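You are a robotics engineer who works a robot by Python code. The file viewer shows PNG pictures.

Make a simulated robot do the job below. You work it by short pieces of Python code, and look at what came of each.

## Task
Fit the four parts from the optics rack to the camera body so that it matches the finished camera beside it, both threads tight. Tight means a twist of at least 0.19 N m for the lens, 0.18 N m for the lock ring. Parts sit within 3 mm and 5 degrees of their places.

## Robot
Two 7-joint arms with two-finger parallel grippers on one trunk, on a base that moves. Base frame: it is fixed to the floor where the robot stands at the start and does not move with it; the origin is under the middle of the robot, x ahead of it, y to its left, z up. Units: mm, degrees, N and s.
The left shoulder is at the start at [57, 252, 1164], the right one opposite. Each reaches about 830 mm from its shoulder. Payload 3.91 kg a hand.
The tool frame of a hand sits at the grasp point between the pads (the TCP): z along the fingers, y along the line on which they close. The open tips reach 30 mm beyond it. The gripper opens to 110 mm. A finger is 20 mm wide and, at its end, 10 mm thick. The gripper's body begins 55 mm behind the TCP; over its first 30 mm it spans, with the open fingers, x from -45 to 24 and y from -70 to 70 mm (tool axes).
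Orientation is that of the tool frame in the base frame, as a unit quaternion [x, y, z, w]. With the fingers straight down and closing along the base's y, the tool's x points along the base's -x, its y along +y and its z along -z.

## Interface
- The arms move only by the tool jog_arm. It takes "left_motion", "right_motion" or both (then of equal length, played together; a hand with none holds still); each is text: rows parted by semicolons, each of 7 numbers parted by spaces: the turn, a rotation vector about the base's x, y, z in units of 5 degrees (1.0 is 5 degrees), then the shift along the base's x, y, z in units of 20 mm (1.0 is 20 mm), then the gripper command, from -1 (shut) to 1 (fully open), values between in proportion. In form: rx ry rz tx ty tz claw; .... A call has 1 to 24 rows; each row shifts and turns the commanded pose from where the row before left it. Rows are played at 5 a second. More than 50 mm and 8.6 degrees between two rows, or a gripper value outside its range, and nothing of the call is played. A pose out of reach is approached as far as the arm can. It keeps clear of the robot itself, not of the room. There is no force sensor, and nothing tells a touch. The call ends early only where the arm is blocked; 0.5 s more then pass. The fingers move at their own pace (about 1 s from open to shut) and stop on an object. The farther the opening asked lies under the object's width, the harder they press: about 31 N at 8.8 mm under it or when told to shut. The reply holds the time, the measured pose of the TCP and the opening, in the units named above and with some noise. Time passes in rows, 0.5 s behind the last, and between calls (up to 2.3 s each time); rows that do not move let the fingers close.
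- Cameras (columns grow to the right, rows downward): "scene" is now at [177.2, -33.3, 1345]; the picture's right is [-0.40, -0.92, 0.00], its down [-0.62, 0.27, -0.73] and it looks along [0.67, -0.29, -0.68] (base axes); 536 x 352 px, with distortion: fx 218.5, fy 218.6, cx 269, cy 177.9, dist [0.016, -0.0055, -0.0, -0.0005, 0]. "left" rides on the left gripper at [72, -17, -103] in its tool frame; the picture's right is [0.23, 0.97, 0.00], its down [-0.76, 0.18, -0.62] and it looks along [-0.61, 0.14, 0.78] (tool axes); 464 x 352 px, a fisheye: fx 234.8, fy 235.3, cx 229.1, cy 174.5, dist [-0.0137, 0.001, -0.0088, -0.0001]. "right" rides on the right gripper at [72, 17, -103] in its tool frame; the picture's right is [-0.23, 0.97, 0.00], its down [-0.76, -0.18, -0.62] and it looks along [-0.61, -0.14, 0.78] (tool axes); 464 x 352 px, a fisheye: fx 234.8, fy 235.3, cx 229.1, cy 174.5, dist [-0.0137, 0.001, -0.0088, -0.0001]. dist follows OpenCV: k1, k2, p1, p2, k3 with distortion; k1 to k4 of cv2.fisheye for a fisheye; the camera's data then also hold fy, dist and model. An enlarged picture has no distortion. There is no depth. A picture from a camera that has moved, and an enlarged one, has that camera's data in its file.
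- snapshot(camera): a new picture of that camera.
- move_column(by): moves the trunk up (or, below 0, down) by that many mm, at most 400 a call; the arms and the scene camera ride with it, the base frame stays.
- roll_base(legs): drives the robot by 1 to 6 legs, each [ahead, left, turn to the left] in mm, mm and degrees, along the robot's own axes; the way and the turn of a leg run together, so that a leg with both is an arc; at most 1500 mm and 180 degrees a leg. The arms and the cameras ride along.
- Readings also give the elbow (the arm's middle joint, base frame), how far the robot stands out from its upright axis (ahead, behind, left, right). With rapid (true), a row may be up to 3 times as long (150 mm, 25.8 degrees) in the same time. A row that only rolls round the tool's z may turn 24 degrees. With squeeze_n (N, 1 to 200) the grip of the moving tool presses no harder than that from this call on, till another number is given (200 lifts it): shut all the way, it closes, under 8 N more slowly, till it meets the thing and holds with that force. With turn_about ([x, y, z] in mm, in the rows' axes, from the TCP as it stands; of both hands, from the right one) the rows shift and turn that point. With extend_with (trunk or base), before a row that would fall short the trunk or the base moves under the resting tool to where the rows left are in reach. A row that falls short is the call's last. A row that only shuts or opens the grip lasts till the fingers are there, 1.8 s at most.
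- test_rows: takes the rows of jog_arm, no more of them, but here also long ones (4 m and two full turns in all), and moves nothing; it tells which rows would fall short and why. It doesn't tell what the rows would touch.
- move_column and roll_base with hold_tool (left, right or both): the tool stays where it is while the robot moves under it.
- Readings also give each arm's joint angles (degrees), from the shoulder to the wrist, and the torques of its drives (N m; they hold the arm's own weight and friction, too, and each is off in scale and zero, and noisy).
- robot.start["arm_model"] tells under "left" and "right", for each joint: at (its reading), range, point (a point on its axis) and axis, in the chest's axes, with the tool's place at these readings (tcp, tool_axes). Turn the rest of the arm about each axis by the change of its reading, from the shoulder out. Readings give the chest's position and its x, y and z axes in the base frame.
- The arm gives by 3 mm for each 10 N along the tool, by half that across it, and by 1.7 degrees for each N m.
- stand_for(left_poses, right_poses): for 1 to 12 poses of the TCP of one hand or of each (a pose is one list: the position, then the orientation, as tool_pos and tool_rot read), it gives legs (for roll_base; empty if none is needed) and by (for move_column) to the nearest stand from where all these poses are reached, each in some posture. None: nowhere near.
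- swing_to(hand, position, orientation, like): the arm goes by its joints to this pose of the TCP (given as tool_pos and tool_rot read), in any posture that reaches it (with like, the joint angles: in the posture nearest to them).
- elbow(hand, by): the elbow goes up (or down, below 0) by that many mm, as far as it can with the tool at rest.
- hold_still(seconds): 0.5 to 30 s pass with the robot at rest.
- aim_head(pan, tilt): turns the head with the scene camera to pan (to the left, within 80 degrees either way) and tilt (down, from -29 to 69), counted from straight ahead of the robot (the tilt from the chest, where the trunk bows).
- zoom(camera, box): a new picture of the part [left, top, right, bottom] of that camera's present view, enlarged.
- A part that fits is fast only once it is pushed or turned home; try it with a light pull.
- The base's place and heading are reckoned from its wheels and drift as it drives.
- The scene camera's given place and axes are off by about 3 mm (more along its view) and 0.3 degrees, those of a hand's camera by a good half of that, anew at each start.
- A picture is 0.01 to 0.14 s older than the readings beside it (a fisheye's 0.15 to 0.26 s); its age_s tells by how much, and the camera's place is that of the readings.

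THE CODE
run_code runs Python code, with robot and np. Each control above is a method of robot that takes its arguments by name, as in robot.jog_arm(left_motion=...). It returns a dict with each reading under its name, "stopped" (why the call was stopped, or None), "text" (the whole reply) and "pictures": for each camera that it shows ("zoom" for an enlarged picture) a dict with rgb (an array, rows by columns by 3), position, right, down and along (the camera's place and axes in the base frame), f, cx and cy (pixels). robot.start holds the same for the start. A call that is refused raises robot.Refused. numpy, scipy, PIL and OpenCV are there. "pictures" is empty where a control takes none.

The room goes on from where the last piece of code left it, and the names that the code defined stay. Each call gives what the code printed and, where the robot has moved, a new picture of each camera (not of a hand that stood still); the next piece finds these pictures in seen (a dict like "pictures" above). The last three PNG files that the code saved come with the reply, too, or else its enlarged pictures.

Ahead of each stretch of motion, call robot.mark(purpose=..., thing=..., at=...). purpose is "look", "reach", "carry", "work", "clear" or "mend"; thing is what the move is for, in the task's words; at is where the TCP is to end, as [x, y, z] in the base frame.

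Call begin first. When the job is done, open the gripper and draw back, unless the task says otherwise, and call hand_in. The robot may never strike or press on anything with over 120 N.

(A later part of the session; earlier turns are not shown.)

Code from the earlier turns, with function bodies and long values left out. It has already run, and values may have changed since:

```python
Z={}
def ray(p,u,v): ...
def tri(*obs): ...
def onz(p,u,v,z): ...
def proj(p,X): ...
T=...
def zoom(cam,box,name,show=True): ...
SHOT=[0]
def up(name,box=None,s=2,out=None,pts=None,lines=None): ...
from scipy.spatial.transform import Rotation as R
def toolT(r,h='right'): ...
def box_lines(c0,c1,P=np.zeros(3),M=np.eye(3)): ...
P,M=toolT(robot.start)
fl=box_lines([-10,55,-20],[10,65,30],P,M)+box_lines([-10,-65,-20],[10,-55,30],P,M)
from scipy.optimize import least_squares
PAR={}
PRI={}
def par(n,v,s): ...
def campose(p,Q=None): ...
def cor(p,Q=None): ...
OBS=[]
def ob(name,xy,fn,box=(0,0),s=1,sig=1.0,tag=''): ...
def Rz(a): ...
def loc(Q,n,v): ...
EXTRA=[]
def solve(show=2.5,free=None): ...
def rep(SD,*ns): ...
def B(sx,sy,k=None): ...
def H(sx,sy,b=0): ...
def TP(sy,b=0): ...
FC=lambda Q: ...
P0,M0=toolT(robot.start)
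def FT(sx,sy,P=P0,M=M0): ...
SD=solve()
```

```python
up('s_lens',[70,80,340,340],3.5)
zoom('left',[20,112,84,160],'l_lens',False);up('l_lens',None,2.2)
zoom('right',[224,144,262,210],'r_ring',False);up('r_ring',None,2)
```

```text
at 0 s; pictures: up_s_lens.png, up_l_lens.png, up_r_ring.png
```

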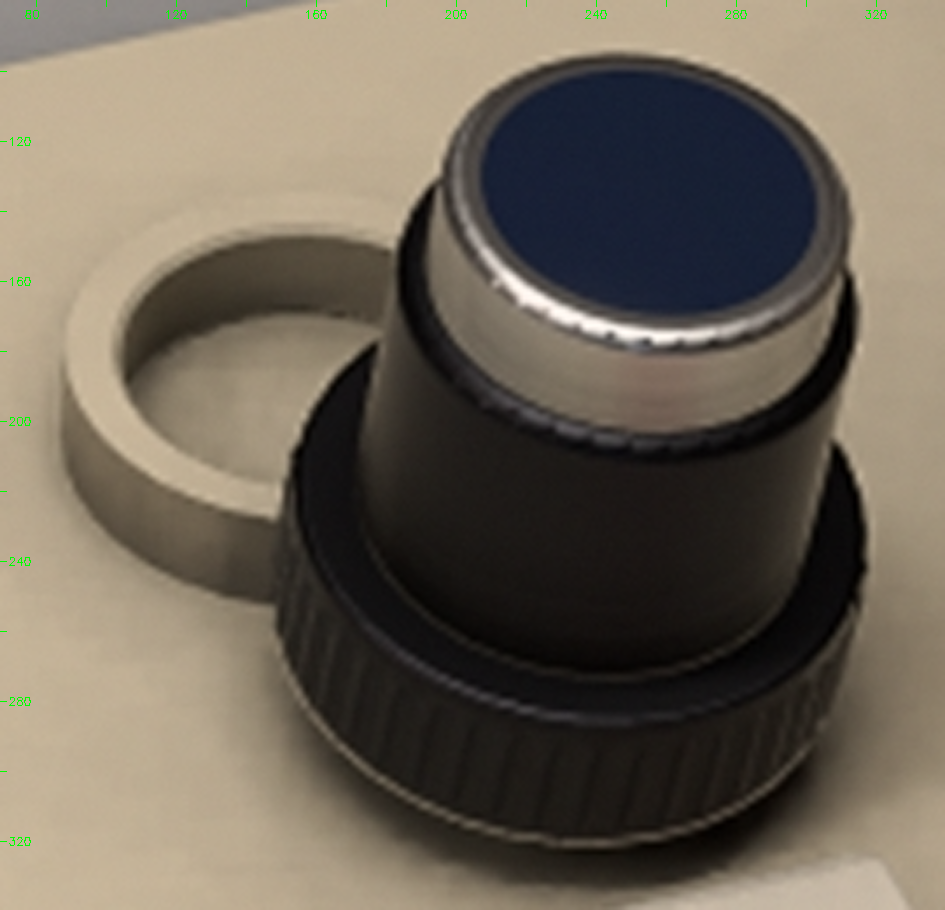

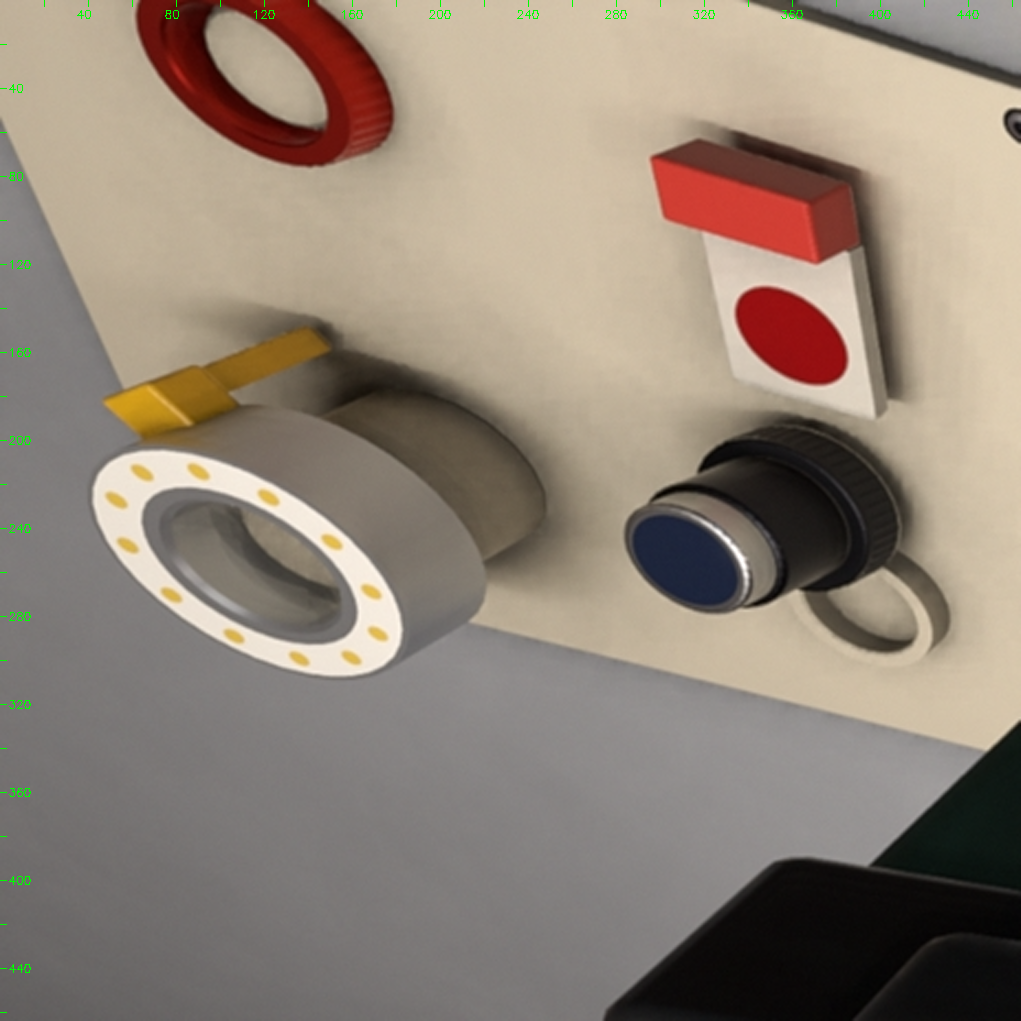

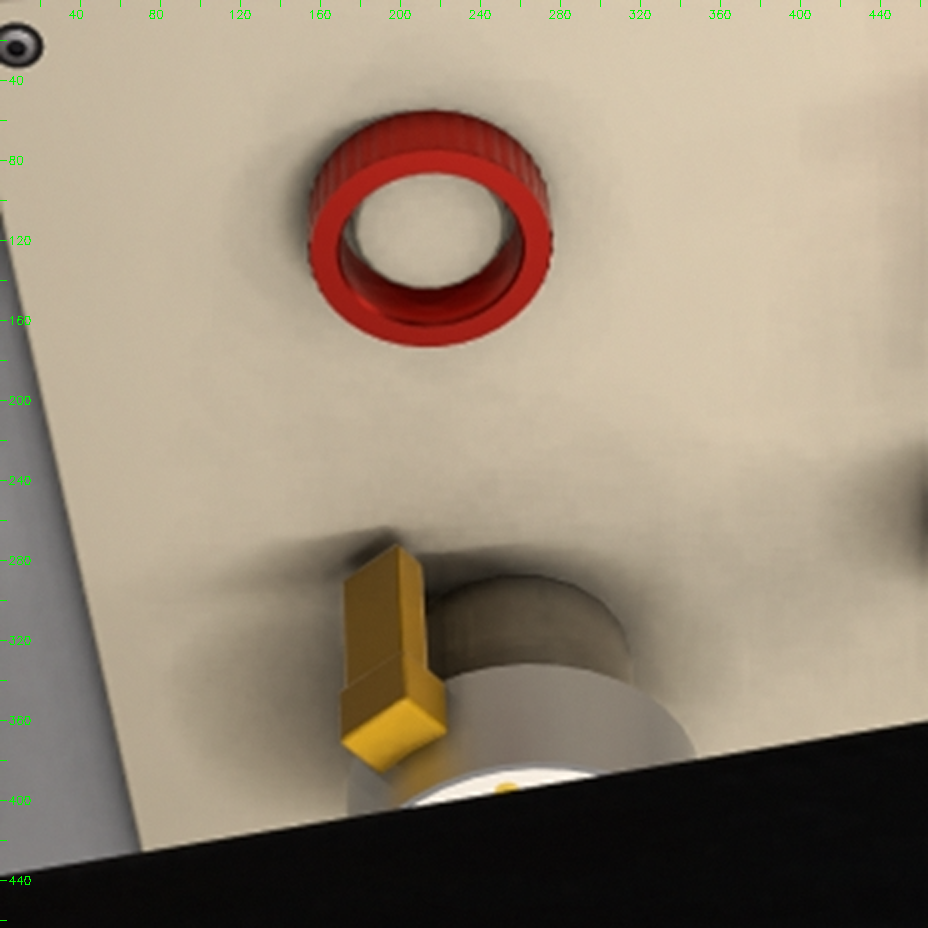

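```python
CIR=[]
def oc(name,xys,fn,box=(0,0),s=1,sig=1.0,tag=''):
    CIR.append((name,(np.array(xys,float)+.5)/s-.5+np.array(box[:2]),fn,sig,tag))
def cres(Q,verbose=False):
    C={};out=[]
    for name,uv,fn,sig,tag in CIR:
        if name not in C: C[name]=cor(name,Q)
        p=C[name];ff=fn(Q);c,r=ff[:2];n=ff[2] if len(ff)>2 else np.array([0,0,1.])
        def g(uv):
            d=((uv[:,0]-p['cx'])/p['f'])[:,None]*p['right']+((uv[:,1]-p['cy'])/p['f'])[:,None]*p['down']+p['along']
            X=p['position']+d*(((c-p['position'])@n)/(d@n))[:,None]
            return np.linalg.norm(X-c,axis=1)-r
        g0=g(uv);gx=g(uv+[.5,0])-g0;gy=g(uv+[0,.5])-g0
        e=g0/(2*np.hypot(gx,gy))/sig;out.append(e)
        if verbose and np.abs(e).max()>2: print('  circ',name,tag,e*sig)
    return np.concatenate(out)
EXTRA.append(cres)
def CC(n,d,ir,iz=None): return lambda Q:(Q[n][:3]-np.array([0,0,0 if iz is None else Q[d][iz]]),Q[d][ir])
par('lens',[606,-300,915],50);par('ld',[11,13,15,19,8,32,44],10) # r blue, r silver, r barrel, r knurl, z barrel top, knurl top, knurl bottom
L=lambda ir,iz=None:CC('lens','ld',ir,iz)
a=dict(box=(70,80),s=3.5,sig=1.5)
oc('s_lens',[(481,185),(818,208),(630,69),(670,315)],L(0),**a)
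oc('s_lens',[(428,262),(470,355),(560,415),(660,433),(780,392)],L(1,4),**a)
oc('s_lens',[(397,260),(490,407),(640,460),(857,310)],L(2,4),**a)
oc('s_lens',[(357,470),(430,615),(600,676),(740,640)],L(2,5),**a)
oc('s_lens',[(293,470),(360,615),(480,695),(620,722),(780,675),(866,540)],L(3,5),**a)
oc('s_lens',[(275,610),(380,775),(580,849),(760,790)],L(3,6),**a)
oc('l_tray',[(520,683),(620,722),(682,830)],L(3,6),s=2,sig=1.5);oc('l_tray',[(470,703),(570,735),(633,840)],L(3,5),s=2,sig=1.5)
oc('l_lens',[(632,540),(739,578),(665,515),(708,606)],L(0),s=2.2)
oc('r_tray',[(470,625),(330,725)],L(3,6),s=2);oc('r_tray',[(475,670),(338,780),(594,770)],L(3,5),s=2);oc('r_tray',[(503,835),(424,895),(576,885)],L(0),s=2)
par('light',[623,-389,923,-140],50);par('gd',[24,30,22,17,15.5,0],[10,10,10,10,10,30]) # r led, r out, h, r chamfer, r bore, led phase
G=lambda ir,iz=None:CC('light','gd',ir,iz)
a=dict(box=(110,30),s=3)
oc('s_light',[(406,81),(538,111),(639,174),(681,256),(652,333),(557,386),(423,398),(286,366),(186,298),(149,216),(184,141),(278,92)],G(0),**a)
oc('l_lens',[(141,472),(198,471),(268,497),(331,541),(371,591),(378,633),(351,657),(299,658),(233,636),(171,595),(127,545),(116,499)],G(0),s=2.2,sig=.6)
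oc('s_light',[(100,200),(380,51),(738,280),(450,437)],G(1),**a);oc('s_light',[(65,410),(200,582),(420,633),(600,598)],G(1,2),**a)
oc('s_light',[(229,225),(602,250),(400,128)],G(3),**a);oc('s_light',[(245,228),(583,255)],G(4),**a)
oc('r_ring',[(535,663),(640,690),(694,750)],G(1,2),s=2)
par('pd',[40,6,10,22,38,31,5,55],10) # block outer r, half w, block top, block bottom, pin outer r, pin inner r, pin half w, pin bottom
def PL(ix,sy,iy,iz): return lambda Q:loc(Q,'light',[Q['pd'][ix],sy*Q['pd'][iy],-Q['pd'][iz]])
for xy,f in [((807,454),PL(0,1,1,2)),((738,531),PL(0,-1,1,2)),((727,620),PL(0,-1,1,3)),((666,840),PL(4,-1,6,7)),((609,812),PL(5,-1,6,7)),((723,775),PL(4,1,6,7))]: ob('s_light',xy,f,(110,30),3,sig=1.5,tag='plug')
for xy,f in [((408,698),PL(0,-1,1,2)),((341,741),PL(0,1,1,2)),((399,546),PL(4,-1,6,7)),((345,580),PL(4,1,6,7)),((421,566),PL(5,-1,6,7))]: ob('r_ring',xy,f,s=2,sig=1.5,tag='plug')
par('ring',[535,-391,872],50);par('rd',[18,14,13,10],10)
Rg=lambda ir,iz=None:CC('ring','rd',ir,iz)
oc('r_ring',[(308,250),(553,240),(432,150),(428,346)],Rg(0),s=2);oc('r_ring',[(337,250),(525,245),(432,172),(428,326)],Rg(1),s=2);oc('r_ring',[(432,110),(340,140),(520,140)],Rg(0,3),s=2,sig=2)
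oc('r_ring',[(428,288),(355,230),(503,225)],Rg(2,3),s=2,sig=2)
oc('s_tray',[(365,130),(477,146),(413,101),(425,178)],Rg(0),sig=1.5);oc('s_tray',[(418,199)],Rg(0,3))
par('md',[19,14.5,8,0,9],10) # r outer, r chamfer, height, floor height, r sensor
Mo=lambda ir,iz=None:(lambda Q:(Q['body'][:3]+[0,0,0 if iz is None else Q['md'][iz]],Q['md'][ir]))
a=dict(box=(120,0),s=3)
oc('s_body2',[(148,325),(518,283),(365,178),(310,432)],Mo(0,2),**a);oc('s_body2',[(192,322),(474,288),(358,206),(315,402)],Mo(1,2),**a);oc('s_body2',[(320,488),(525,340)],Mo(0),**a);oc('s_body2',[(253,365),(435,345),(350,296)],Mo(4,3),**a)
a=dict(box=(40,120),s=2.5)
oc('l_body',[(200,525),(510,580),(330,431),(385,675)],Mo(0,2),**a);oc('l_body',[(237,528),(474,575),(335,459),(380,647)],Mo(1,2),**a);oc('l_body',[(345,394)],Mo(0),**a);oc('l_body',[(385,577),(298,505)],Mo(4,3),**a)
par('sd',[8,27,42,5],10)
def SK(sx,i): return lambda Q:loc(Q,'body',[sx*Q['sd'][0],-Q['sd'][i],Q['sd'][3]])
for xy,f in [((598,212),SK(1,1)),((722,185),SK(1,2)),((636,347),SK(-1,1)),((762,319),SK(-1,2))]: ob('s_body2',xy,f,(120,0),3,tag='sock')
for xy,f in [((125,536),SK(1,1)),((139,399),SK(-1,1))]: ob('l_body',xy,f,(40,120),2.5,tag='sock')
SD=solve();cres(PAR,True);rep(SD,'zs','body','md','sd','lens','ld','light','gd','pd','ring','rd')
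up('s_sample2',[100,10,420,350],3);up('r_sample',[80,140,360,340],3.5);up('l_sample',[90,110,370,430],3)
```

```text
rms 0.44526867321364927
  big l_tray tray [321.75 338.25] [-0.69 -2.41]
  circ s_lens  [-8.85  2.68  2.27  1.65]
  circ s_lens  [-0.24 -4.05 -0.79  1.89  2.58]
  circ s_lens  [-2.44 -3.51  1.82  1.11]
  circ s_lens  [ 4.42 -0.25  0.73 -1.84]
  circ s_lens  [ 4.39 -1.6   0.17  1.23 -2.19 -6.58]
  circ s_lens  [ 6.    0.91  2.72 -4.81]
  circ l_tray  [-3.77  3.67  5.15]
  circ l_tray  [-0.47  7.73  2.62]
  circ l_lens  [ 1.57 -4.86  1.31 -0.72]
  circ r_tray  [-1.22 -2.23]
  circ r_tray  [ 1.92  0.11 -4.2 ]
  circ r_ring  [ 5.89 -1.79 -1.11]
zs [863.35 861.53] +- [2.16 3.04]
body [627.69 -93.38 917.36  -5.51] +- [2.13 1.32 2.18 0.18]
md [18.07 13.91  8.04  0.2   9.  ] +- [0.15 0.15 0.22 0.44 0.21]
sd [10.35 27.84 40.56  2.94] +- [0.19 0.23 0.32 0.25]
lens [ 613.55 -306.7   910.24] +- [1.85 0.8  2.02]
ld [11.5  12.67 15.16 19.3   8.97 28.34 39.46] +- [0.21 0.29 0.22 0.19 0.44 0.41 0.54]
light [ 631.8  -397.56  917.97 -151.5 ] +- [1.95 0.98 1.99 0.87]
gd [23.87 28.76 23.12 16.72 15.19  0.  ] +- [ 0.14  0.22  0.31  0.2   0.21 30.  ]
pd [38.29  6.75 10.67 21.03 37.49 31.59  5.7  48.72] +- [0.42 0.28 0.61 0.74 0.42 0.52 0.25 0.64]
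ring [ 535.93 -393.02  874.41] +- [1.53 0.86 2.15]
rd [18.43 14.18 12.23 10.31] +- [0.18 0.18 0.49 0.53]
at 0 s; pictures: up_s_sample2.png, up_r_sample.png, up_l_sample.png
```

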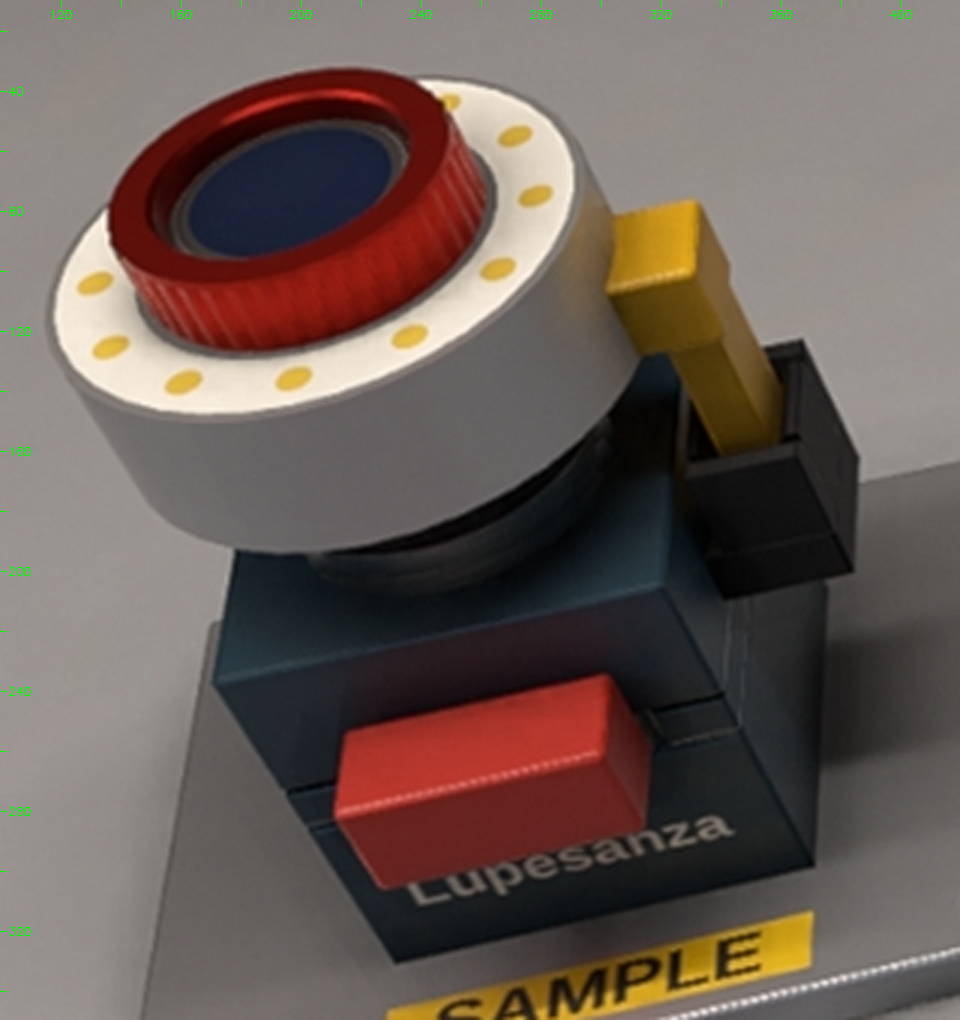

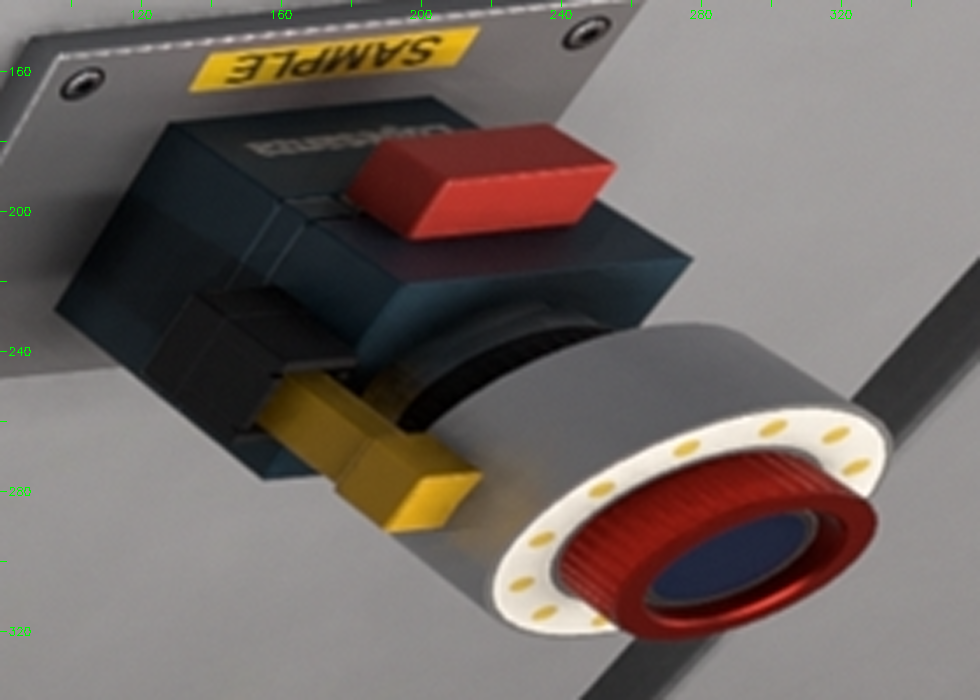

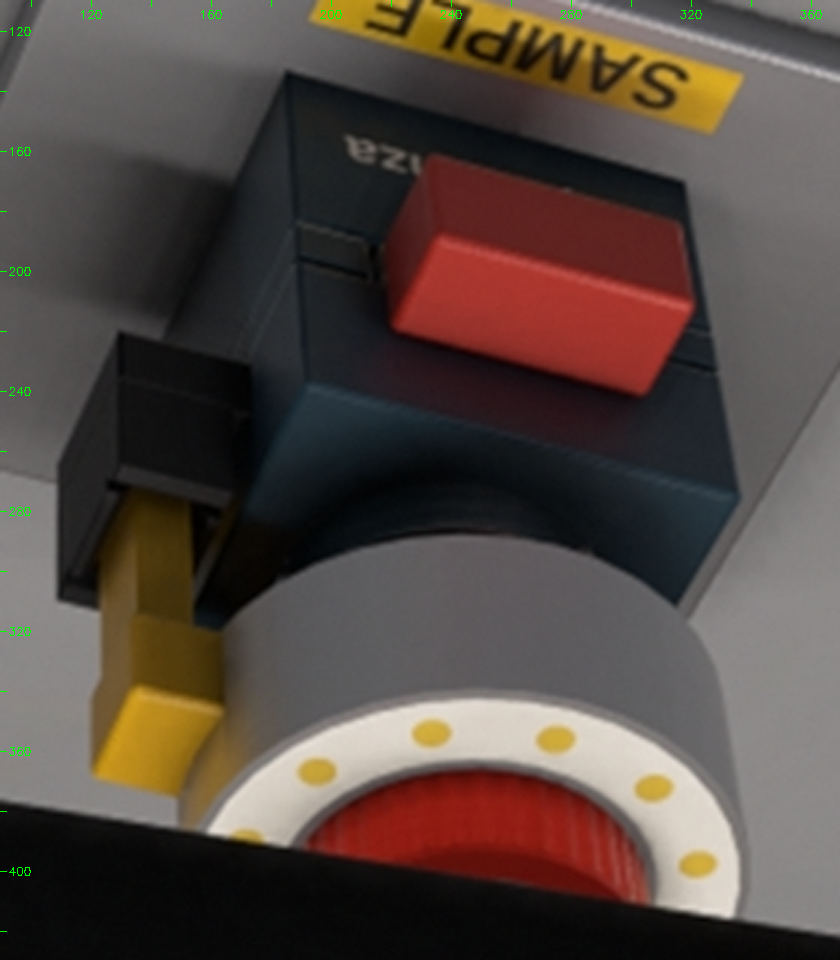

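```python
par('lt',[0,0],20)
def lax(Q,k='lt'):
    return R.from_rotvec(np.radians([Q[k][0],Q[k][1],0])).apply([0,0,1.])
def L(ir,iz=None): return lambda Q:(Q['lens']-lax(Q)*(0 if iz is None else Q['ld'][iz]),Q['ld'][ir],lax(Q))
spec=[(0,None),(1,4),(2,4),(2,5),(3,5),(3,6),(3,6),(3,5),(0,None),(3,6),(3,5),(0,None)]
for i,sp in enumerate(spec): CIR[i]=CIR[i][:2]+(L(*sp),)+CIR[i][3:]
par('nest',[640,-285,870],50);par('nd',[18,14,7],10)
N=lambda ir,iz=None:CC('nest','nd',ir,iz)
a=dict(box=(70,80),s=3.5,sig=2)
oc('s_lens',[(66,355),(130,478),(270,517),(300,192),(150,237)],N(0),**a);oc('s_lens',[(124,360),(300,235),(200,258)],N(1),**a);oc('s_lens',[(65,450),(150,560),(270,603)],N(0,2),**a)
oc('l_lens',[(885,667),(932,630),(800,612)],N(0),s=2.2,sig=1.5);oc('l_lens',[(885,653),(917,628)],N(1),s=2.2,sig=1.5);oc('l_lens',[(948,615),(925,572)],N(0,2),s=2.2,sig=1.5)
# sample
par('smp',[678,113,917,-5.6],50);par('sm',[42,52,48,-32,-12],20) # light top, ring top, lens top, handle x, handle top
def S(sx,sy,k=None): return lambda Q:loc(Q,'smp',[sx*Q['bd'][0],sy*Q['bd'][0],0 if k is None else -Q['bd'][k]])
def SH(sx,sy,b=0): return lambda Q:loc(Q,'smp',[Q['sm'][3]+sx*Q['td'][0],sy*Q['td'][1],Q['sm'][4]-b*Q['td'][2]])
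for xy,f in [((214,684),S(-1,1)),((664,588),S(-1,-1)),((397,963),S(-1,1,1)),((815,864),S(-1,-1,1)),((334,815),SH(-1,1)),((604,753),SH(-1,-1)),((610,674),SH(1,-1)),((345,731),SH(1,1))]: ob('s_sample2',xy,f,(100,10),3,tag='smp')
for xy,f in [((693,259),S(-1,1)),((402,283),S(-1,-1)),((433,96),S(-1,1,1)),((169,123),S(-1,-1,1)),((55,308),S(1,-1,1)),((264,479),S(1,-1)),((617,163),SH(-1,1)),((446,181),SH(-1,-1)),((411,240),SH(1,-1))]: ob('r_sample',xy,f,(80,140),3.5,sig=.7,tag='smp')
for xy,f in [((740,495),S(-1,1)),((308,382),S(-1,-1)),((685,181),S(-1,1,1)),((287,71),S(-1,-1,1)),((695,305),SH(-1,1)),((439,234),SH(-1,-1)),((391,330),SH(1,-1)),((645,397),SH(1,1))]: ob('l_sample',xy,f,(90,110),3,tag='smp')
SC=lambda iz,d,ir:(lambda Q:(Q['smp'][:3]+[0,0,Q['sm'][iz]],Q[d][ir]))
oc('s_sample2',[(95,283),(111,346),(183,381),(293,378),(410,335),(498,268),(536,195),(514,135)],SC(0,'gd',0),(100,10),3)
oc('l_sample',[(317,771),(432,733),(556,738),(654,787),(698,864)],SC(0,'gd',0),(90,110),3)
oc('r_sample',[(544,612),(522,584),(541,539),(601,489),(686,448),(773,427),(836,434),(856,466)],SC(0,'gd',0),(80,140),3.5,sig=.6)
oc('s_sample2',[(109,222),(345,67),(449,125),(215,283)],SC(1,'rd',0),(100,10),3,sig=1.5)
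oc('s_sample2',[(189,215),(392,160),(330,128)],SC(2,'ld',0),(100,10),3,sig=1.5)
SD=solve();cres(PAR,True);rep(SD,'zs','body','md','sd','lens','lt','ld','nest','nd','light','gd','pd','ring','rd','smp','sm','tray','td','bd')
def circ(c,r,n=None):
    n=np.array([0,0,1.]) if n is None else n
    a=np.cross([0,1,0],n);a/=np.linalg.norm(a);b=np.cross(n,a);t=np.linspace(0,2*np.pi,73)[:,None]
    return c+r*(np.cos(t)*a+np.sin(t)*b)
def ov(name,lines,box=None,s=2,out=None,pts=None): up(cor(name),box,s,out or 'ov_%s.png'%name,pts=pts,lines=lines)
ll=[circ(*L(*sp)(PAR)) for sp in spec[:6]]+[circ(*N(0)(PAR)),circ(*N(1)(PAR)),circ(*N(0,2)(PAR))]
ov('s_lens',ll,[70,80,340,340],3.5);ov('l_lens',ll,[270,170,450,320],5)
```

```text
rms 0.4649119091164001
  big l_tray tray [321.75 338.25] [-0.62 -2.45]
  circ l_tray  [1.44 6.87 1.96]
  circ r_ring  [ 6.15 -1.87 -1.09]
  circ s_lens  [ 38.61   1.27 -17.14]
  circ l_lens  [ 4.76 -9.1 ]
zs [863.96 862.91] +- [1.9  2.48]
body [628.26 -93.15 918.39  -5.57] +- [1.85 1.26 1.92 0.17]
md [18.08 13.92  8.07  0.26  9.  ] +- [0.14 0.14 0.21 0.44 0.21]
sd [10.38 27.84 40.57  2.97] +- [0.18 0.22 0.3  0.24]
lens [ 612.76 -307.02  912.09] +- [1.6  0.71 1.74]
lt [ 1.17 -6.78] +- [0.4  0.66]
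ld [10.86 12.83 14.95 19.01  8.99 30.45 42.9 ] +- [0.13 0.27 0.18 0.15 0.42 0.42 0.6 ]
nest [ 648.46 -302.71  870.32] +- [2.72 1.62 2.88]
nd [16.78 12.43 33.03] +- [0.41 0.54 0.94]
light [ 632.24 -397.18  918.87 -151.38] +- [1.72 0.84 1.73 0.85]
gd [23.87 28.77 23.08 16.71 15.18  0.  ] +- [ 0.12  0.21  0.3   0.2   0.21 30.  ]
pd [38.2   6.75 10.84 21.19 37.29 31.38  5.7  48.86] +- [0.41 0.28 0.6  0.73 0.41 0.51 0.25 0.62]
ring [ 536.61 -392.68  875.01] +- [1.36 0.74 1.92]
rd [18.36 14.18 12.27 10.42] +- [0.16 0.18 0.49 0.52]
smp [668.69 105.55 917.89  -5.64] +- [2.26 2.17 2.19 0.24]
sm [ 43.27  54.09  51.01 -32.45 -12.03] +- [0.31 0.6  0.69 0.29 0.28]
tray [ 538.07 -291.8   886.15   -5.57] +- [1.28 0.65 1.78 0.18]
td [ 6.8  14.89 14.22 47.4  14.95  9.34  4.87 31.96] +- [0.08 0.09 0.25 0.33 0.14 0.29 0.51 0.31]
bd [25.07 55.02 20.56 28.11] +- [0.14 0.36 0.31 0.33]
at 0 s; pictures: ov_s_lens.png, ov_l_lens.png
```

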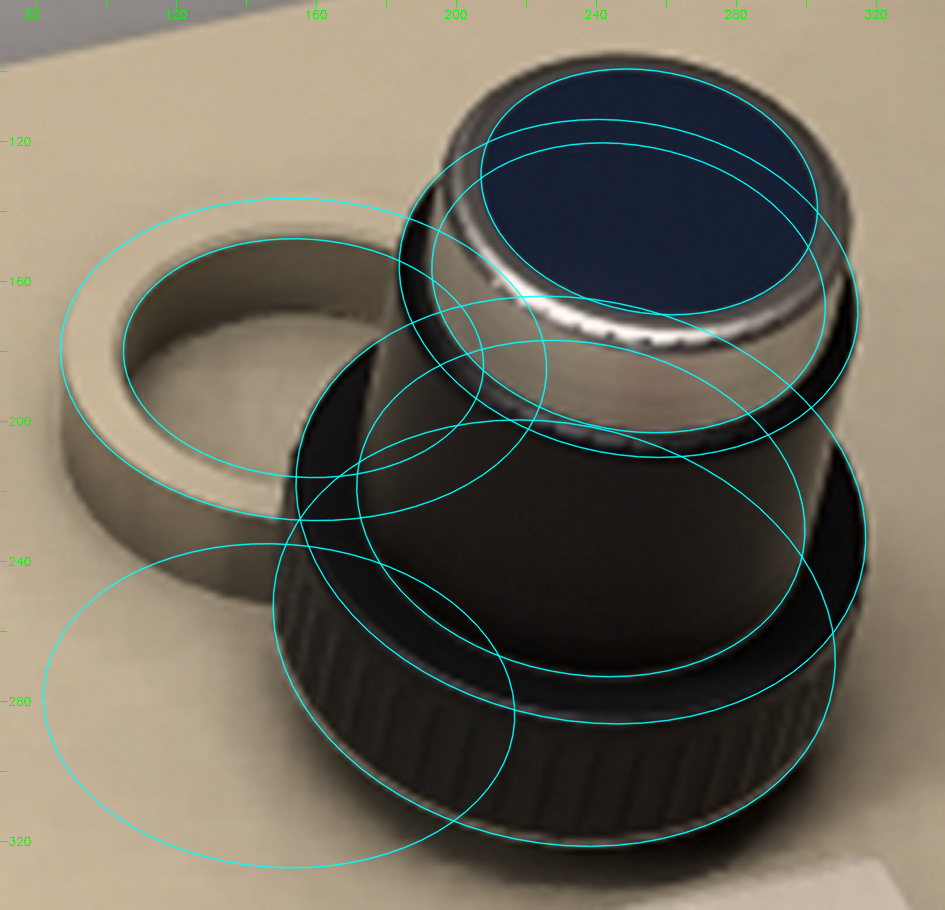

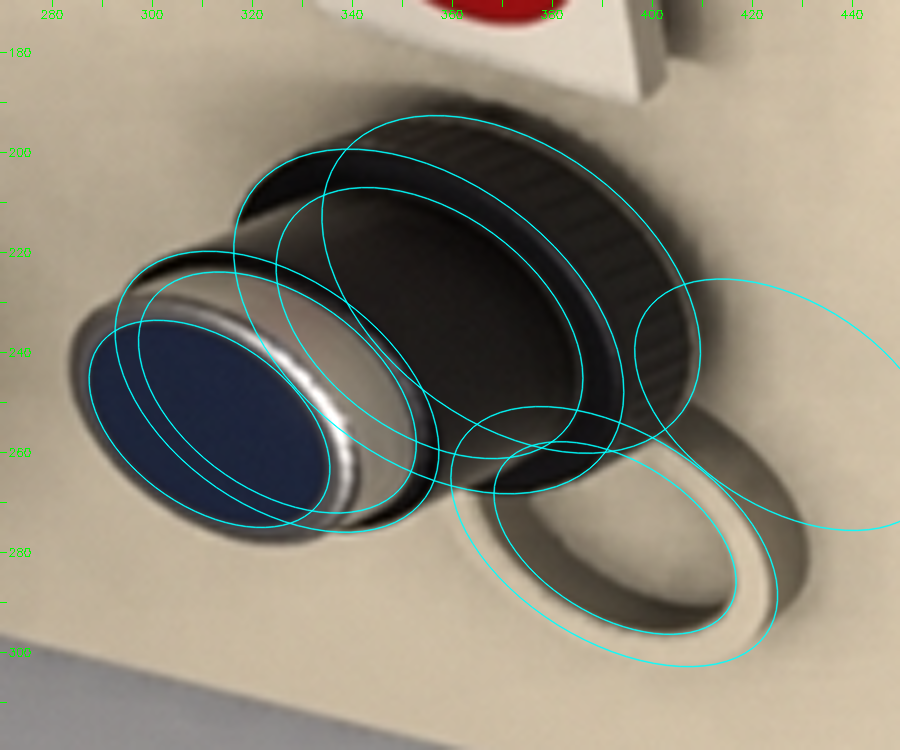

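```python
PAR['nd'][2]=8;PRI['nd']=(np.array([17,13,8.]),np.array([3,3,1.]))
SD=solve();rep(SD,'nest','nd','lens','lt')
DOWN=np.array([[-1,0,0],[0,1,0],[0,0,-1.]])
def ori(yaw,tilt=(0,0)): return R.from_rotvec(np.radians([tilt[0],tilt[1],0])).as_matrix()@Rz(yaw)@DOWN
def claw(w): return float(np.clip(2*w/110-1,-1,1))
CMD={'P':P0.copy(),'M':M0.copy(),'w':110.}
LAST=[robot.start];LOG=[]
def rowstr(poses,c=None):
    c=c or CMD;P,M=c['P'],c['M'];rows=[]
    for p,m,w in poses:
        rv=np.degrees(R.from_matrix(m@M.T).as_rotvec())/5;t=(p-P)/20
        rows.append(' '.join('%.5f'%v for v in [*rv,*t,claw(w)]));P,M=p,m
    return ';'.join(rows)
def yawof(M): return np.degrees(np.arctan2(-M[0,1],M[1,1]))
def status(r):
    P,M=toolT(r)
    print('t',r['t'],'stop',r['stopped'],'P',P,'dP',P-CMD['P'],'yaw %.2f'%yawof(M),'dR',np.degrees(R.from_matrix(M@CMD['M'].T).as_rotvec()),'w',r['right_gripper_width'])
    print('   q',np.array(r['right_joint angles']),'tau',np.array(r['right_joint torques']))
def play(poses,quiet=False,**kw):
    r=robot.jog_arm(right_motion=rowstr(poses),**kw)
    CMD.update(P=poses[-1][0].copy(),M=poses[-1][1].copy(),w=poses[-1][2]);LAST[0]=r;SHOT[0]+=1;LOG.append((dict(CMD),r))
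    if not quiet or r['stopped']: status(r)
    if r['stopped']: print(r['text'])
    return r
def path(ctrl,M1=None,w1=None,v=38,n=None,rs=(0,1),ws=(0,1)):
    """Bezier from the commanded pose through control points; eased; turn and opening on the way."""
    pts=np.array([CMD['P']]+[np.array(c,float) for c in ctrl]);M1=CMD['M'] if M1 is None else M1;w1=CMD['w'] if w1 is None else w1
    def bez(t):
        q=pts.copy()
        while len(q)>1: q=q[:-1]*(1-t)+q[1:]*t
        return q[0]
    ts=np.linspace(0,1,400);C=np.array([bez(t) for t in ts]);s=np.r_[0,np.cumsum(np.linalg.norm(np.diff(C,axis=0),axis=1))]
    rv=R.from_matrix(M1@CMD['M'].T).as_rotvec();ang=np.degrees(np.linalg.norm(rv))
    if n is None: n=int(max(2,np.ceil(1.3*s[-1]/v),np.ceil(1.3*ang/(rs[1]-rs[0])/8.2)))
    out=[]
    for i in range(1,n+1):
        u=i/n;e=0.5*u+0.5*(0.5-0.5*np.cos(np.pi*u))
        p=np.array([np.interp(e*s[-1],s,C[:,k]) for k in range(3)]) if s[-1]>1e-6 else pts[-1]
        f=lambda ab:np.clip((e-ab[0])/(ab[1]-ab[0]),0,1)
        out.append((p,R.from_rotvec(rv*f(rs)).as_matrix()@CMD['M'],CMD['w']+(w1-CMD['w'])*f(ws)))
    return out
gp=loc(PAR,'tray',[-4.5,0,14]);print(gp)
ins=loc(PAR,'body',[-32-4.5,0,2])
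ps=[(gp+[0,0,50],ori(-5.6),50),(gp,ori(-5.6),50),(ins+[-50,0,0],ori(-5.6),50),(ins,ori(-5.6),50),(np.array([614,-307,900.]),ori(0,(1,-7)),60),(np.array([628,-93,960.]),ori(0),60),(np.array([628,-93,960.]),ori(85),60),(np.array([628,-93,960.]),ori(-60),60),(np.array([628,-93,960.]),ori(-170),60)]
r=robot.test_rows(right_motion=rowstr(ps));print(r)
```

```text
rms 0.46477024805024264
  big l_tray tray [321.75 338.25] [-0.61 -2.45]
nest [ 647.83 -303.08  870.57] +- [2.51 1.45 2.67]
nd [17.03 13.04  7.44] +- [0.41 0.49 0.55]
lens [ 612.89 -306.98  912.06] +- [1.6  0.71 1.74]
lt [ 1.18 -6.79] +- [0.4  0.66]
[ 533.7  -291.32  900.12]
{'stopped': None, 'text': 'right hand would fall short: row 3, 4, 5, 6, 7, 8, 9 (row 3: joint 1, 2 at its end (1 is at the shoulder); short by 82.0 mm and 0.0 degrees; another posture of the arm reaches the last pose; with extend_with the robot looks for a place from which the rows are in reach)', 'right hand would fall short': 'row 3, 4, 5, 6, 7, 8, 9 (row 3: joint 1, 2 at its end (1 is at the shoulder); short by 82.0 mm and 0.0 degrees; another posture of the arm reaches the last pose; with extend_with the robot looks for a place from which the rows are in reach)', 'pictures': {}}
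at 0 s; pictures: scene
```

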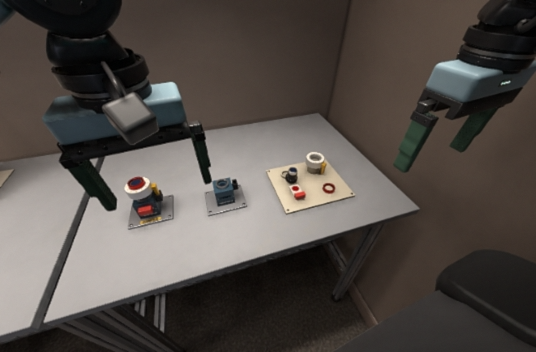

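```python
AM=robot.start['arm_model']
def fk(q,h='right',r=None,full=False):
    r=r or LAST[0];m=AM[h];Rm=np.eye(3);t=np.zeros(3);pts=[];axs=[]
    for i in range(7):
        p=np.array(m['point'][i]);a=np.array(m['axis'][i]);a=a/np.linalg.norm(a)
        pts.append(Rm@p+t);axs.append(Rm@a)
        Ri=R.from_rotvec(a*np.radians(q[i]-m['at'][i])).as_matrix()
        t=t+Rm@(p-Ri@p);Rm=Rm@Ri
    C=np.array(r['chest axes']).T;c=np.array(r['chest position'])
    P=c+C@(Rm@np.array(m['tcp'])+t);M=C@Rm@np.array(m['tool_axes']).T
    if full: return P,M,np.array([c+C@p for p in pts]),np.array([C@a for a in axs])
    return P,M
print(fk(robot.start['right_joint angles'],full=True))
RG=np.array(AM['right']['range'])
def ik(P,M,q0,ez=None,r=None):
    def f(q):
        p,m,pts,_=fk(q,r=r,full=True)
        e=[p-P,np.degrees(R.from_matrix(m@M.T).as_rotvec())*5,(q-q0)*1e-3]
        if ez is not None: e.append([(pts[3][2]-ez)*.2])
        return np.concatenate(e)
    s=least_squares(f,np.clip(q0,RG[:,0]+1,RG[:,1]-1),bounds=(RG[:,0],RG[:,1]))
    return s.x,np.linalg.norm(s.fun[:6]),fk(s.x,r=r,full=True)[2][3]
rng=np.random.default_rng(0)
for nm,P in [('tray',gp+[0,0,50]),('ins',ins+[-50,0,0]),('top',np.array([628,-93,980.]))]:
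    for ez in [1000,1100,1200,1300]:
        sols=[]
        for k in range(14):
            q,e,el=ik(P,ori(-5.6),rng.uniform(RG[:,0],RG[:,1]),ez)
            if e<.5 and abs(el[2]-ez)<10 and not any(np.abs(q-s).max()<3 for s in sols): sols.append(q);print(nm,ez,q.round(0),el.round(0))
```

```text
(array([ 327.38, -369.69, 1169.64]), array([[-1., -0.,  0.],
       [-0.,  1.,  0.],
       [-0.,  0., -1.]]), array([[  56.96, -181.7 , 1162.94],
       [  56.96, -251.7 , 1162.94],
       [  53.99, -340.63, 1208.14],
       [  74.61, -543.5 , 1324.88],
       [ 165.37, -501.13, 1347.92],
       [ 327.36, -369.75, 1359.61],
       [ 327.37, -369.78, 1304.64]]), array([[ 0.  , -1.  ,  0.  ],
       [-1.  ,  0.  , -0.07],
       [-0.03, -0.89,  0.45],
       [-0.4 ,  0.43,  0.81],
       [ 0.78,  0.63,  0.06],
       [-0.63,  0.78,  0.  ],
       [ 0.  ,  0.  , -1.  ]]))
tray 1100 [ 97.  48. -69.  94.  79. -99.  49.] [ 293. -480. 1100.]
tray 1200 [-55. 132.  70.  94.  97. -78.  50.] [ 297. -481. 1200.]
tray 1200 [ 125.   48. -110.   94.   97.  -78.   50.] [ 297. -481. 1200.]
tray 1200 [ -55.  132.   70.   94.  -83.   78. -130.] [ 297. -481. 1200.]
tray 1200 [ 125.   48. -110.   94.  -83.   78. -130.] [ 298. -481. 1200.]
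tray 1300 [ 148.   34. -147.   95.  120.  -56.   42.] [ 307. -427. 1300.]
tray 1300 [-32. 146.  33.  94. 120. -56.  42.] [ 307. -426. 1300.]
tray 1300 [ 148.   34. -147.   94.  -60.   56. -138.] [ 307. -427. 1300.]
ins 1000 [  81.   12.  -49.   85.   51. -115.   57.] [ 345. -300. 1000.]
ins 1000 [  81.   12.  -49.   85. -129.  115. -123.] [ 345. -300. 1000.]
ins 1100 [102.  22. -81.  85.  78. -93.  67.] [ 371. -346. 1100.]
ins 1100 [ 102.   22.  -81.   85. -102.   93. -113.] [ 371. -346. 1100.]
ins 1200 [ 123.   19. -112.   85.  100.  -72.   68.] [ 378. -335. 1200.]
ins 1200 [ 123.   19. -112.   85.  -80.   72. -112.] [ 378. -335. 1200.]
ins 1300 [ 143.    3. -147.   85.  -43.   48. -127.] [ 362. -253. 1300.]
ins 1300 [ 143.    3. -147.   85.  137.  -48.   53.] [ 362. -253. 1300.]
top 1100 [ 101.    7.  -58.   56. -119.  106. -133.] [ 385. -270. 1100.]
top 1100 [ 101.    7.  -58.   56.   61. -106.   47.] [ 385. -270. 1100.]
top 1200 [ 122.   11. -105.   56.  -76.   83. -130.] [ 388. -284. 1200.]
top 1200 [ 122.   11. -105.   56.  104.  -83.   49.] [ 387. -284. 1200.]
at 0 s; pictures: none, as the robot has not moved
```

```python
sc=dict(robot.start['pictures']['scene']);sc['cam']='scene';sc['shot']=0;Z['S0']=sc
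rc=dict(robot.start['pictures']['right']);rc['cam']='right';rc['shot']=0;Z['R0']=rc
print('table FR',onz(cor('S0'),419,210,856),'BR',onz(cor('S0'),319,113,856),'FL',onz(cor('S0'),0,339,856))
print('floor-wall scene',onz(cor('S0'),350,292,0),onz(cor('S0'),378,322,0))
print('floor-wall right',onz(cor('R0'),170,5,0),onz(cor('R0'),181,60,0))
q0=np.array(robot.start['right_joint angles'])
for ez in [1150,1200]:
  for qs in ([125,48,-110,94,-83,78,-130],[125,48,-110,94,97,-78,50]):
    q1,e,el=ik(gp+[0,0,70],ori(-5.6),np.array(qs,float),ez);print(q1.round(0),el)
    for u in np.linspace(0,1,9):
        p,m,pts,_=fk(q0+(q1-q0)*u,full=True);print('  %.2f'%u,p.round(0),m[:,2],'elbow',pts[3].round(0),'wrist',pts[5].round(0))
up('S0',None,2);up('R0',None,2)
```

```text
table FR [ 372.62 -585.5   856.  ] BR [ 991.61 -656.98  856.  ] FL [465.06 371.27 856.  ]
floor-wall scene [ 436.78 -661.53    0.  ] [ 258.89 -700.11    0.  ]
floor-wall right [  99.45 -623.77    0.  ] [ 417.87 -654.4     0.  ]
[ 110.   50.  -85.   95.  -92.   92. -130.] [ 294.65 -486.27 1150.  ]
  0.00 [ 327. -370. 1170.] [ 0.  0. -1.] elbow [  75. -544. 1325.] wrist [ 327. -370. 1360.]
  0.12 [ 340. -411. 1148.] [ 0.05  0.11 -0.99] elbow [  59. -566. 1277.] wrist [ 331. -432. 1337.]
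  0.25 [ 356. -436. 1115.] [ 0.07  0.21 -0.97] elbow [  61. -580. 1226.] wrist [ 342. -476. 1300.]
  0.38 [ 379. -440. 1075.] [ 0.07  0.29 -0.95] elbow [  80. -585. 1179.] wrist [ 366. -496. 1256.]
  0.50 [ 409. -425. 1036.] [ 0.05  0.34 -0.94] elbow [ 113. -580. 1142.] wrist [ 399. -489. 1215.]
  0.62 [ 441. -394. 1004.] [ 0.01  0.34 -0.94] elbow [ 157. -568. 1119.] wrist [ 439. -459. 1183.]
  0.75 [ 473. -356.  982.] [-0.02  0.29 -0.96] elbow [ 206. -547. 1113.] wrist [ 478. -411. 1164.]
  0.88 [ 504. -319.  970.] [-0.03  0.17 -0.98] elbow [ 253. -519. 1123.] wrist [ 510. -352. 1157.]
  1.00 [ 534. -291.  970.] [ 0.  0. -1.] elbow [ 295. -486. 1150.] wrist [ 534. -291. 1160.]
[110.  50. -85.  95.  88. -92.  50.] [ 294.6  -486.31 1150.  ]
  0.00 [ 327. -370. 1170.] [ 0.  0. -1.] elbow [  75. -544. 1325.] wrist [ 327. -370. 1360.]
  0.12 [ 365. -318. 1189.] [ 0.18  0.6  -0.78] elbow [  59. -566. 1277.] wrist [ 331. -432. 1337.]
  0.25 [ 423. -312. 1248.] [ 0.43  0.86 -0.27] elbow [  61. -580. 1226.] wrist [ 342. -476. 1300.]
  0.38 [ 494. -359. 1286.] [0.68 0.72 0.16] elbow [  80. -585. 1179.] wrist [ 365. -496. 1256.]
  0.50 [ 568. -414. 1260.] [0.89 0.39 0.24] elbow [ 113. -580. 1142.] wrist [ 399. -489. 1215.]
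  0.62 [ 626. -428. 1175.] [ 0.99  0.17 -0.04] elbow [ 157. -568. 1119.] wrist [ 439. -459. 1183.]
  0.75 [ 643. -388. 1072.] [ 0.87  0.12 -0.48] elbow [ 206. -547. 1113.] wrist [ 478. -411. 1164.]
  0.88 [ 605. -329.  994.] [ 0.5   0.12 -0.86] elbow [ 253. -519. 1123.] wrist [ 510. -352. 1157.]
  1.00 [ 534. -291.  970.] [ 0.  0. -1.] elbow [ 295. -486. 1150.] wrist [ 534. -291. 1160.]
[ 125.   49. -106.   95.  -83.   82. -130.] [ 295.21 -483.11 1200.  ]
  0.00 [ 327. -370. 1170.] [ 0.  0. -1.] elbow [  75. -544. 1325.] wrist [ 327. -370. 1360.]
  0.12 [ 339. -409. 1145.] [ 0.05  0.15 -0.99] elbow [  56. -567. 1275.] wrist [ 330. -437. 1333.]
  0.25 [ 357. -429. 1108.] [ 0.07  0.28 -0.96] elbow [  59. -581. 1223.] wrist [ 343. -481. 1290.]
  0.38 [ 383. -425. 1066.] [ 0.07  0.37 -0.92] elbow [  81. -585. 1176.] wrist [ 369. -496. 1242.]
  0.50 [ 414. -400. 1028.] [ 0.04  0.43 -0.9 ] elbow [ 119. -579. 1143.] wrist [ 406. -482. 1199.]
  0.62 [ 446. -363.  998.] [-0.01  0.43 -0.9 ] elbow [ 167. -565. 1128.] wrist [ 447. -444. 1170.]
  0.75 [ 476. -324.  977.] [-0.05  0.35 -0.93] elbow [ 217. -544. 1133.] wrist [ 485. -391. 1155.]
  0.88 [ 504. -297.  967.] [-0.05  0.21 -0.98] elbow [ 262. -516. 1158.] wrist [ 513. -337. 1152.]
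  1.00 [ 534. -291.  970.] [ 0.  0. -1.] elbow [ 295. -483. 1200.] wrist [ 534. -291. 1160.]
[ 125.   49. -106.   95.   97.  -82.   50.] [ 295.16 -483.16 1200.  ]
  0.00 [ 327. -370. 1170.] [ 0.  0. -1.] elbow [  75. -544. 1325.] wrist [ 327. -370. 1360.]
  0.12 [ 359. -321. 1185.] [ 0.15  0.61 -0.78] elbow [  56. -567. 1275.] wrist [ 330. -437. 1333.]
  0.25 [ 415. -313. 1238.] [ 0.38  0.88 -0.27] elbow [  59. -581. 1223.] wrist [ 343. -481. 1290.]
  0.38 [ 488. -351. 1270.] [0.63 0.76 0.15] elbow [  81. -585. 1176.] wrist [ 369. -496. 1242.]
  0.50 [ 567. -390. 1241.] [0.85 0.48 0.22] elbow [ 119. -579. 1143.] wrist [ 406. -482. 1200.]
  0.62 [ 628. -387. 1159.] [ 0.95  0.3  -0.06] elbow [ 167. -565. 1128.] wrist [ 447. -444. 1170.]
  0.75 [ 643. -344. 1062.] [ 0.84  0.25 -0.49] elbow [ 217. -544. 1133.] wrist [ 485. -392. 1155.]
  0.88 [ 604. -301.  989.] [ 0.48  0.19 -0.86] elbow [ 262. -516. 1158.] wrist [ 513. -337. 1152.]
  1.00 [ 534. -291.  970.] [ 0.  0. -1.] elbow [ 295. -483. 1200.] wrist [ 534. -291. 1160.]
at 0 s; pictures: up_S0.png, up_R0.png
```

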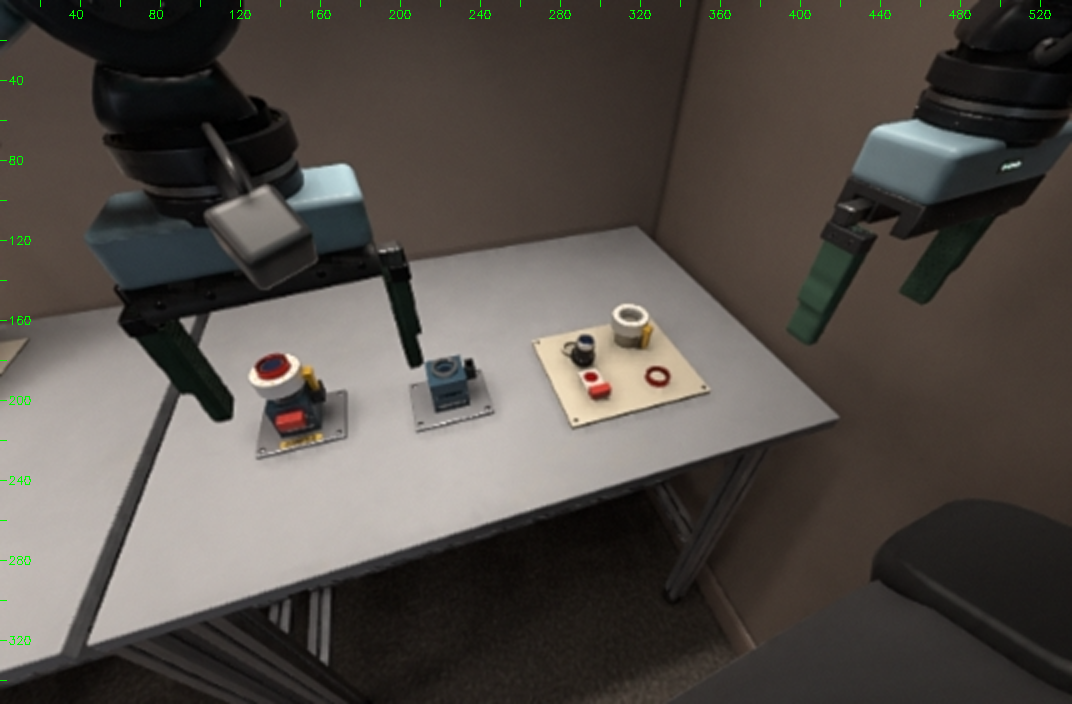

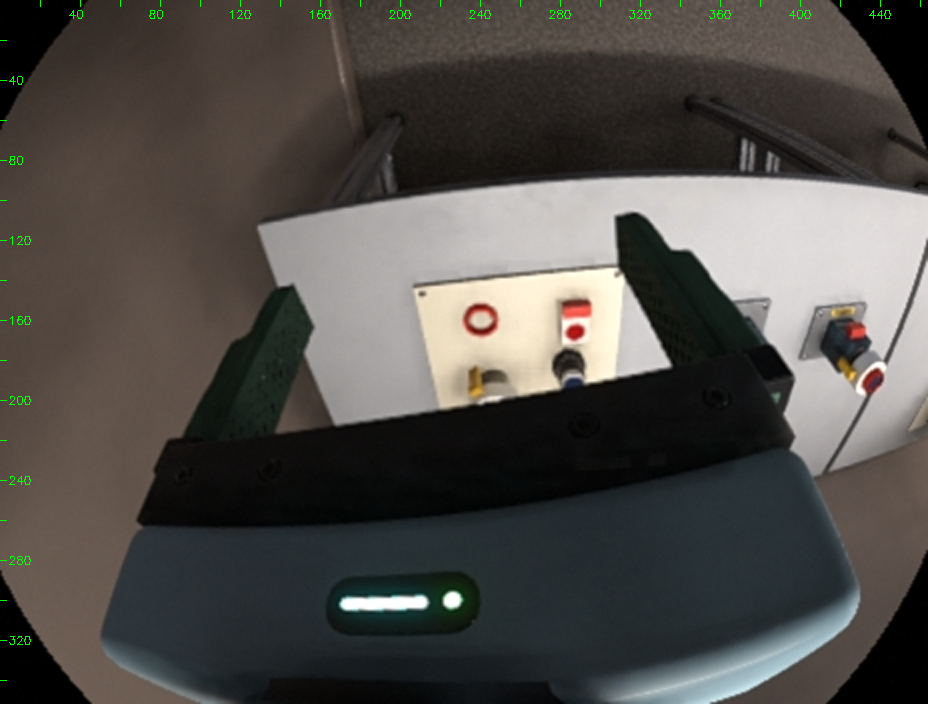

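```python
rr=dict(robot.start);rr['chest position']=list(np.array(robot.start['chest position'])+[50,100,0])
for nm,P,yaw,q7 in [('tray',gp+[0,0,70],-5.6,-130),('tray',gp,-5.6,-130),('ins0',ins+[-50,0,0],-5.6,-130),('ins',ins,-5.6,-130),('lens',[614,-307,900],0,-130),('top',[628,-93,960],0,-130),('top',[628,-93,1020],0,-130),('light',[632,-397,930],28.6,160),('light place',[628,-93,975],84.4,140),('ring',[536,-393,896],0,-130)]:
    for ez in [1130,1180]:
        q,e,el=ik(np.array(P,float),ori(yaw),np.array([115,40,-95,90,-85,85,q7],float),ez,r=rr);print(nm,q.round(0),'%.1f'%e,el.round(0))
```

```text
tray [  99.   66.  -71.  102.  -95.   96. -139.] 0.0 [ 267. -443. 1130.]
tray [ 122.   66. -101.  102.  -88.   86. -139.] 0.0 [ 267. -445. 1180.]
tray [ 102.   66.  -87.  101.  -96.   83. -139.] 0.0 [ 268. -443. 1130.]
tray [ 124.   64. -116.  101.  -89.   73. -139.] 0.0 [ 278. -438. 1180.]
ins0 [ 107.   41.  -90.  104.  -96.   87. -112.] 0.0 [ 375. -348. 1130.]
ins0 [ 119.   40. -106.  104.  -89.   77. -111.] 0.0 [ 380. -343. 1180.]
ins [ 107.   36.  -89.   91.  -95.   87. -119.] 0.0 [ 392. -323. 1130.]
ins [ 119.   35. -106.   91.  -86.   77. -119.] 0.0 [ 396. -318. 1180.]
lens [ 105.   54.  -89.   78.  -94.   83. -156.] 0.0 [ 324. -404. 1130.]
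lens [ 122.   52. -115.   78.  -81.   72. -156.] 0.0 [ 333. -397. 1180.]
top [ 107.   32.  -81.   81.  -97.   94. -131.] 0.0 [ 403. -303. 1130.]
top [ 118.   32.  -99.   81.  -85.   84. -131.] 0.0 [ 404. -303. 1180.]
top [ 106.   30.  -68.   81. -100.  106. -132.] 0.0 [ 408. -294. 1130.]
top [ 117.   32.  -86.   81.  -88.   95. -131.] 0.0 [ 404. -303. 1180.]
light [104.  54. -80.  61. -96.  89. 158.] 0.0 [ 324. -404. 1130.]
light [ 121.   53. -113.   61.  -78.   78.  158.] 0.0 [ 329. -401. 1180.]
light place [107.  32. -78.  82. -98.  97. 144.] 0.0 [ 404. -302. 1130.]
light place [118.  32. -96.  82. -86.  87. 144.] 0.0 [ 404. -304. 1180.]
ring [  98.   71.  -83.   89.  -95.   82. -162.] 0.0 [ 237. -458. 1130.]
ring [ 127.   69. -121.   89.  -85.   72. -162.] 0.0 [ 248. -454. 1180.]
at 0 s; pictures: none, as the robot has not moved
```

```python
robot.mark(purpose='reach',thing='filter tray',at=[float(v) for v in gp.round(0)])
r=robot.roll_base(legs=[[50,100,0]]);print(r['text']);LAST[0]=r;SHOT[0]+=1
```

```text
t: 1.9
left_tool_pos: [482.6, 110.5, 1155.5]
left_tool_rot: [0.001, 1.0, 0.0, -0.001]
left_gripper_width: 109.9
left_joint angles: [139.1, 14.4, -88.9, 93.5, 114.7, -95.5, 80.6]
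left_joint torques: [15.68, 2.19, 7.86, -2.33, 0.21, 0.02, -0.1]
left_elbow: [404.5, 404.4, 1302.0]
right_tool_pos: [376.9, -268.3, 1171.5]
right_tool_rot: [0.0, 1.0, -0.001, 0.0]
right_gripper_width: 110.1
right_joint angles: [27.8, 117.0, 20.5, 123.9, -54.2, 93.2, -141.0]
right_joint torques: [6.0, 10.8, 5.9, -4.15, -0.02, 0.03, -0.03]
right_elbow: [126.5, -444.1, 1326.3]
trunk travel left (down, up): [-425.0, 89.0]
robot x, y, heading: [48.6, 97.8, 0.1]
stands out: [477.0, 280.0, 363.0, 624.0]
chest position: [89.0, 101.3, 1171.4]
chest axes: [[0.9129, -0.0014, -0.4081], [0.0013, 1.0, -0.0005], [0.4081, 0.0, 0.9129]]
head pan, tilt: [-23.7, 43.0]
at 2 s; pictures: scene, right, left
```

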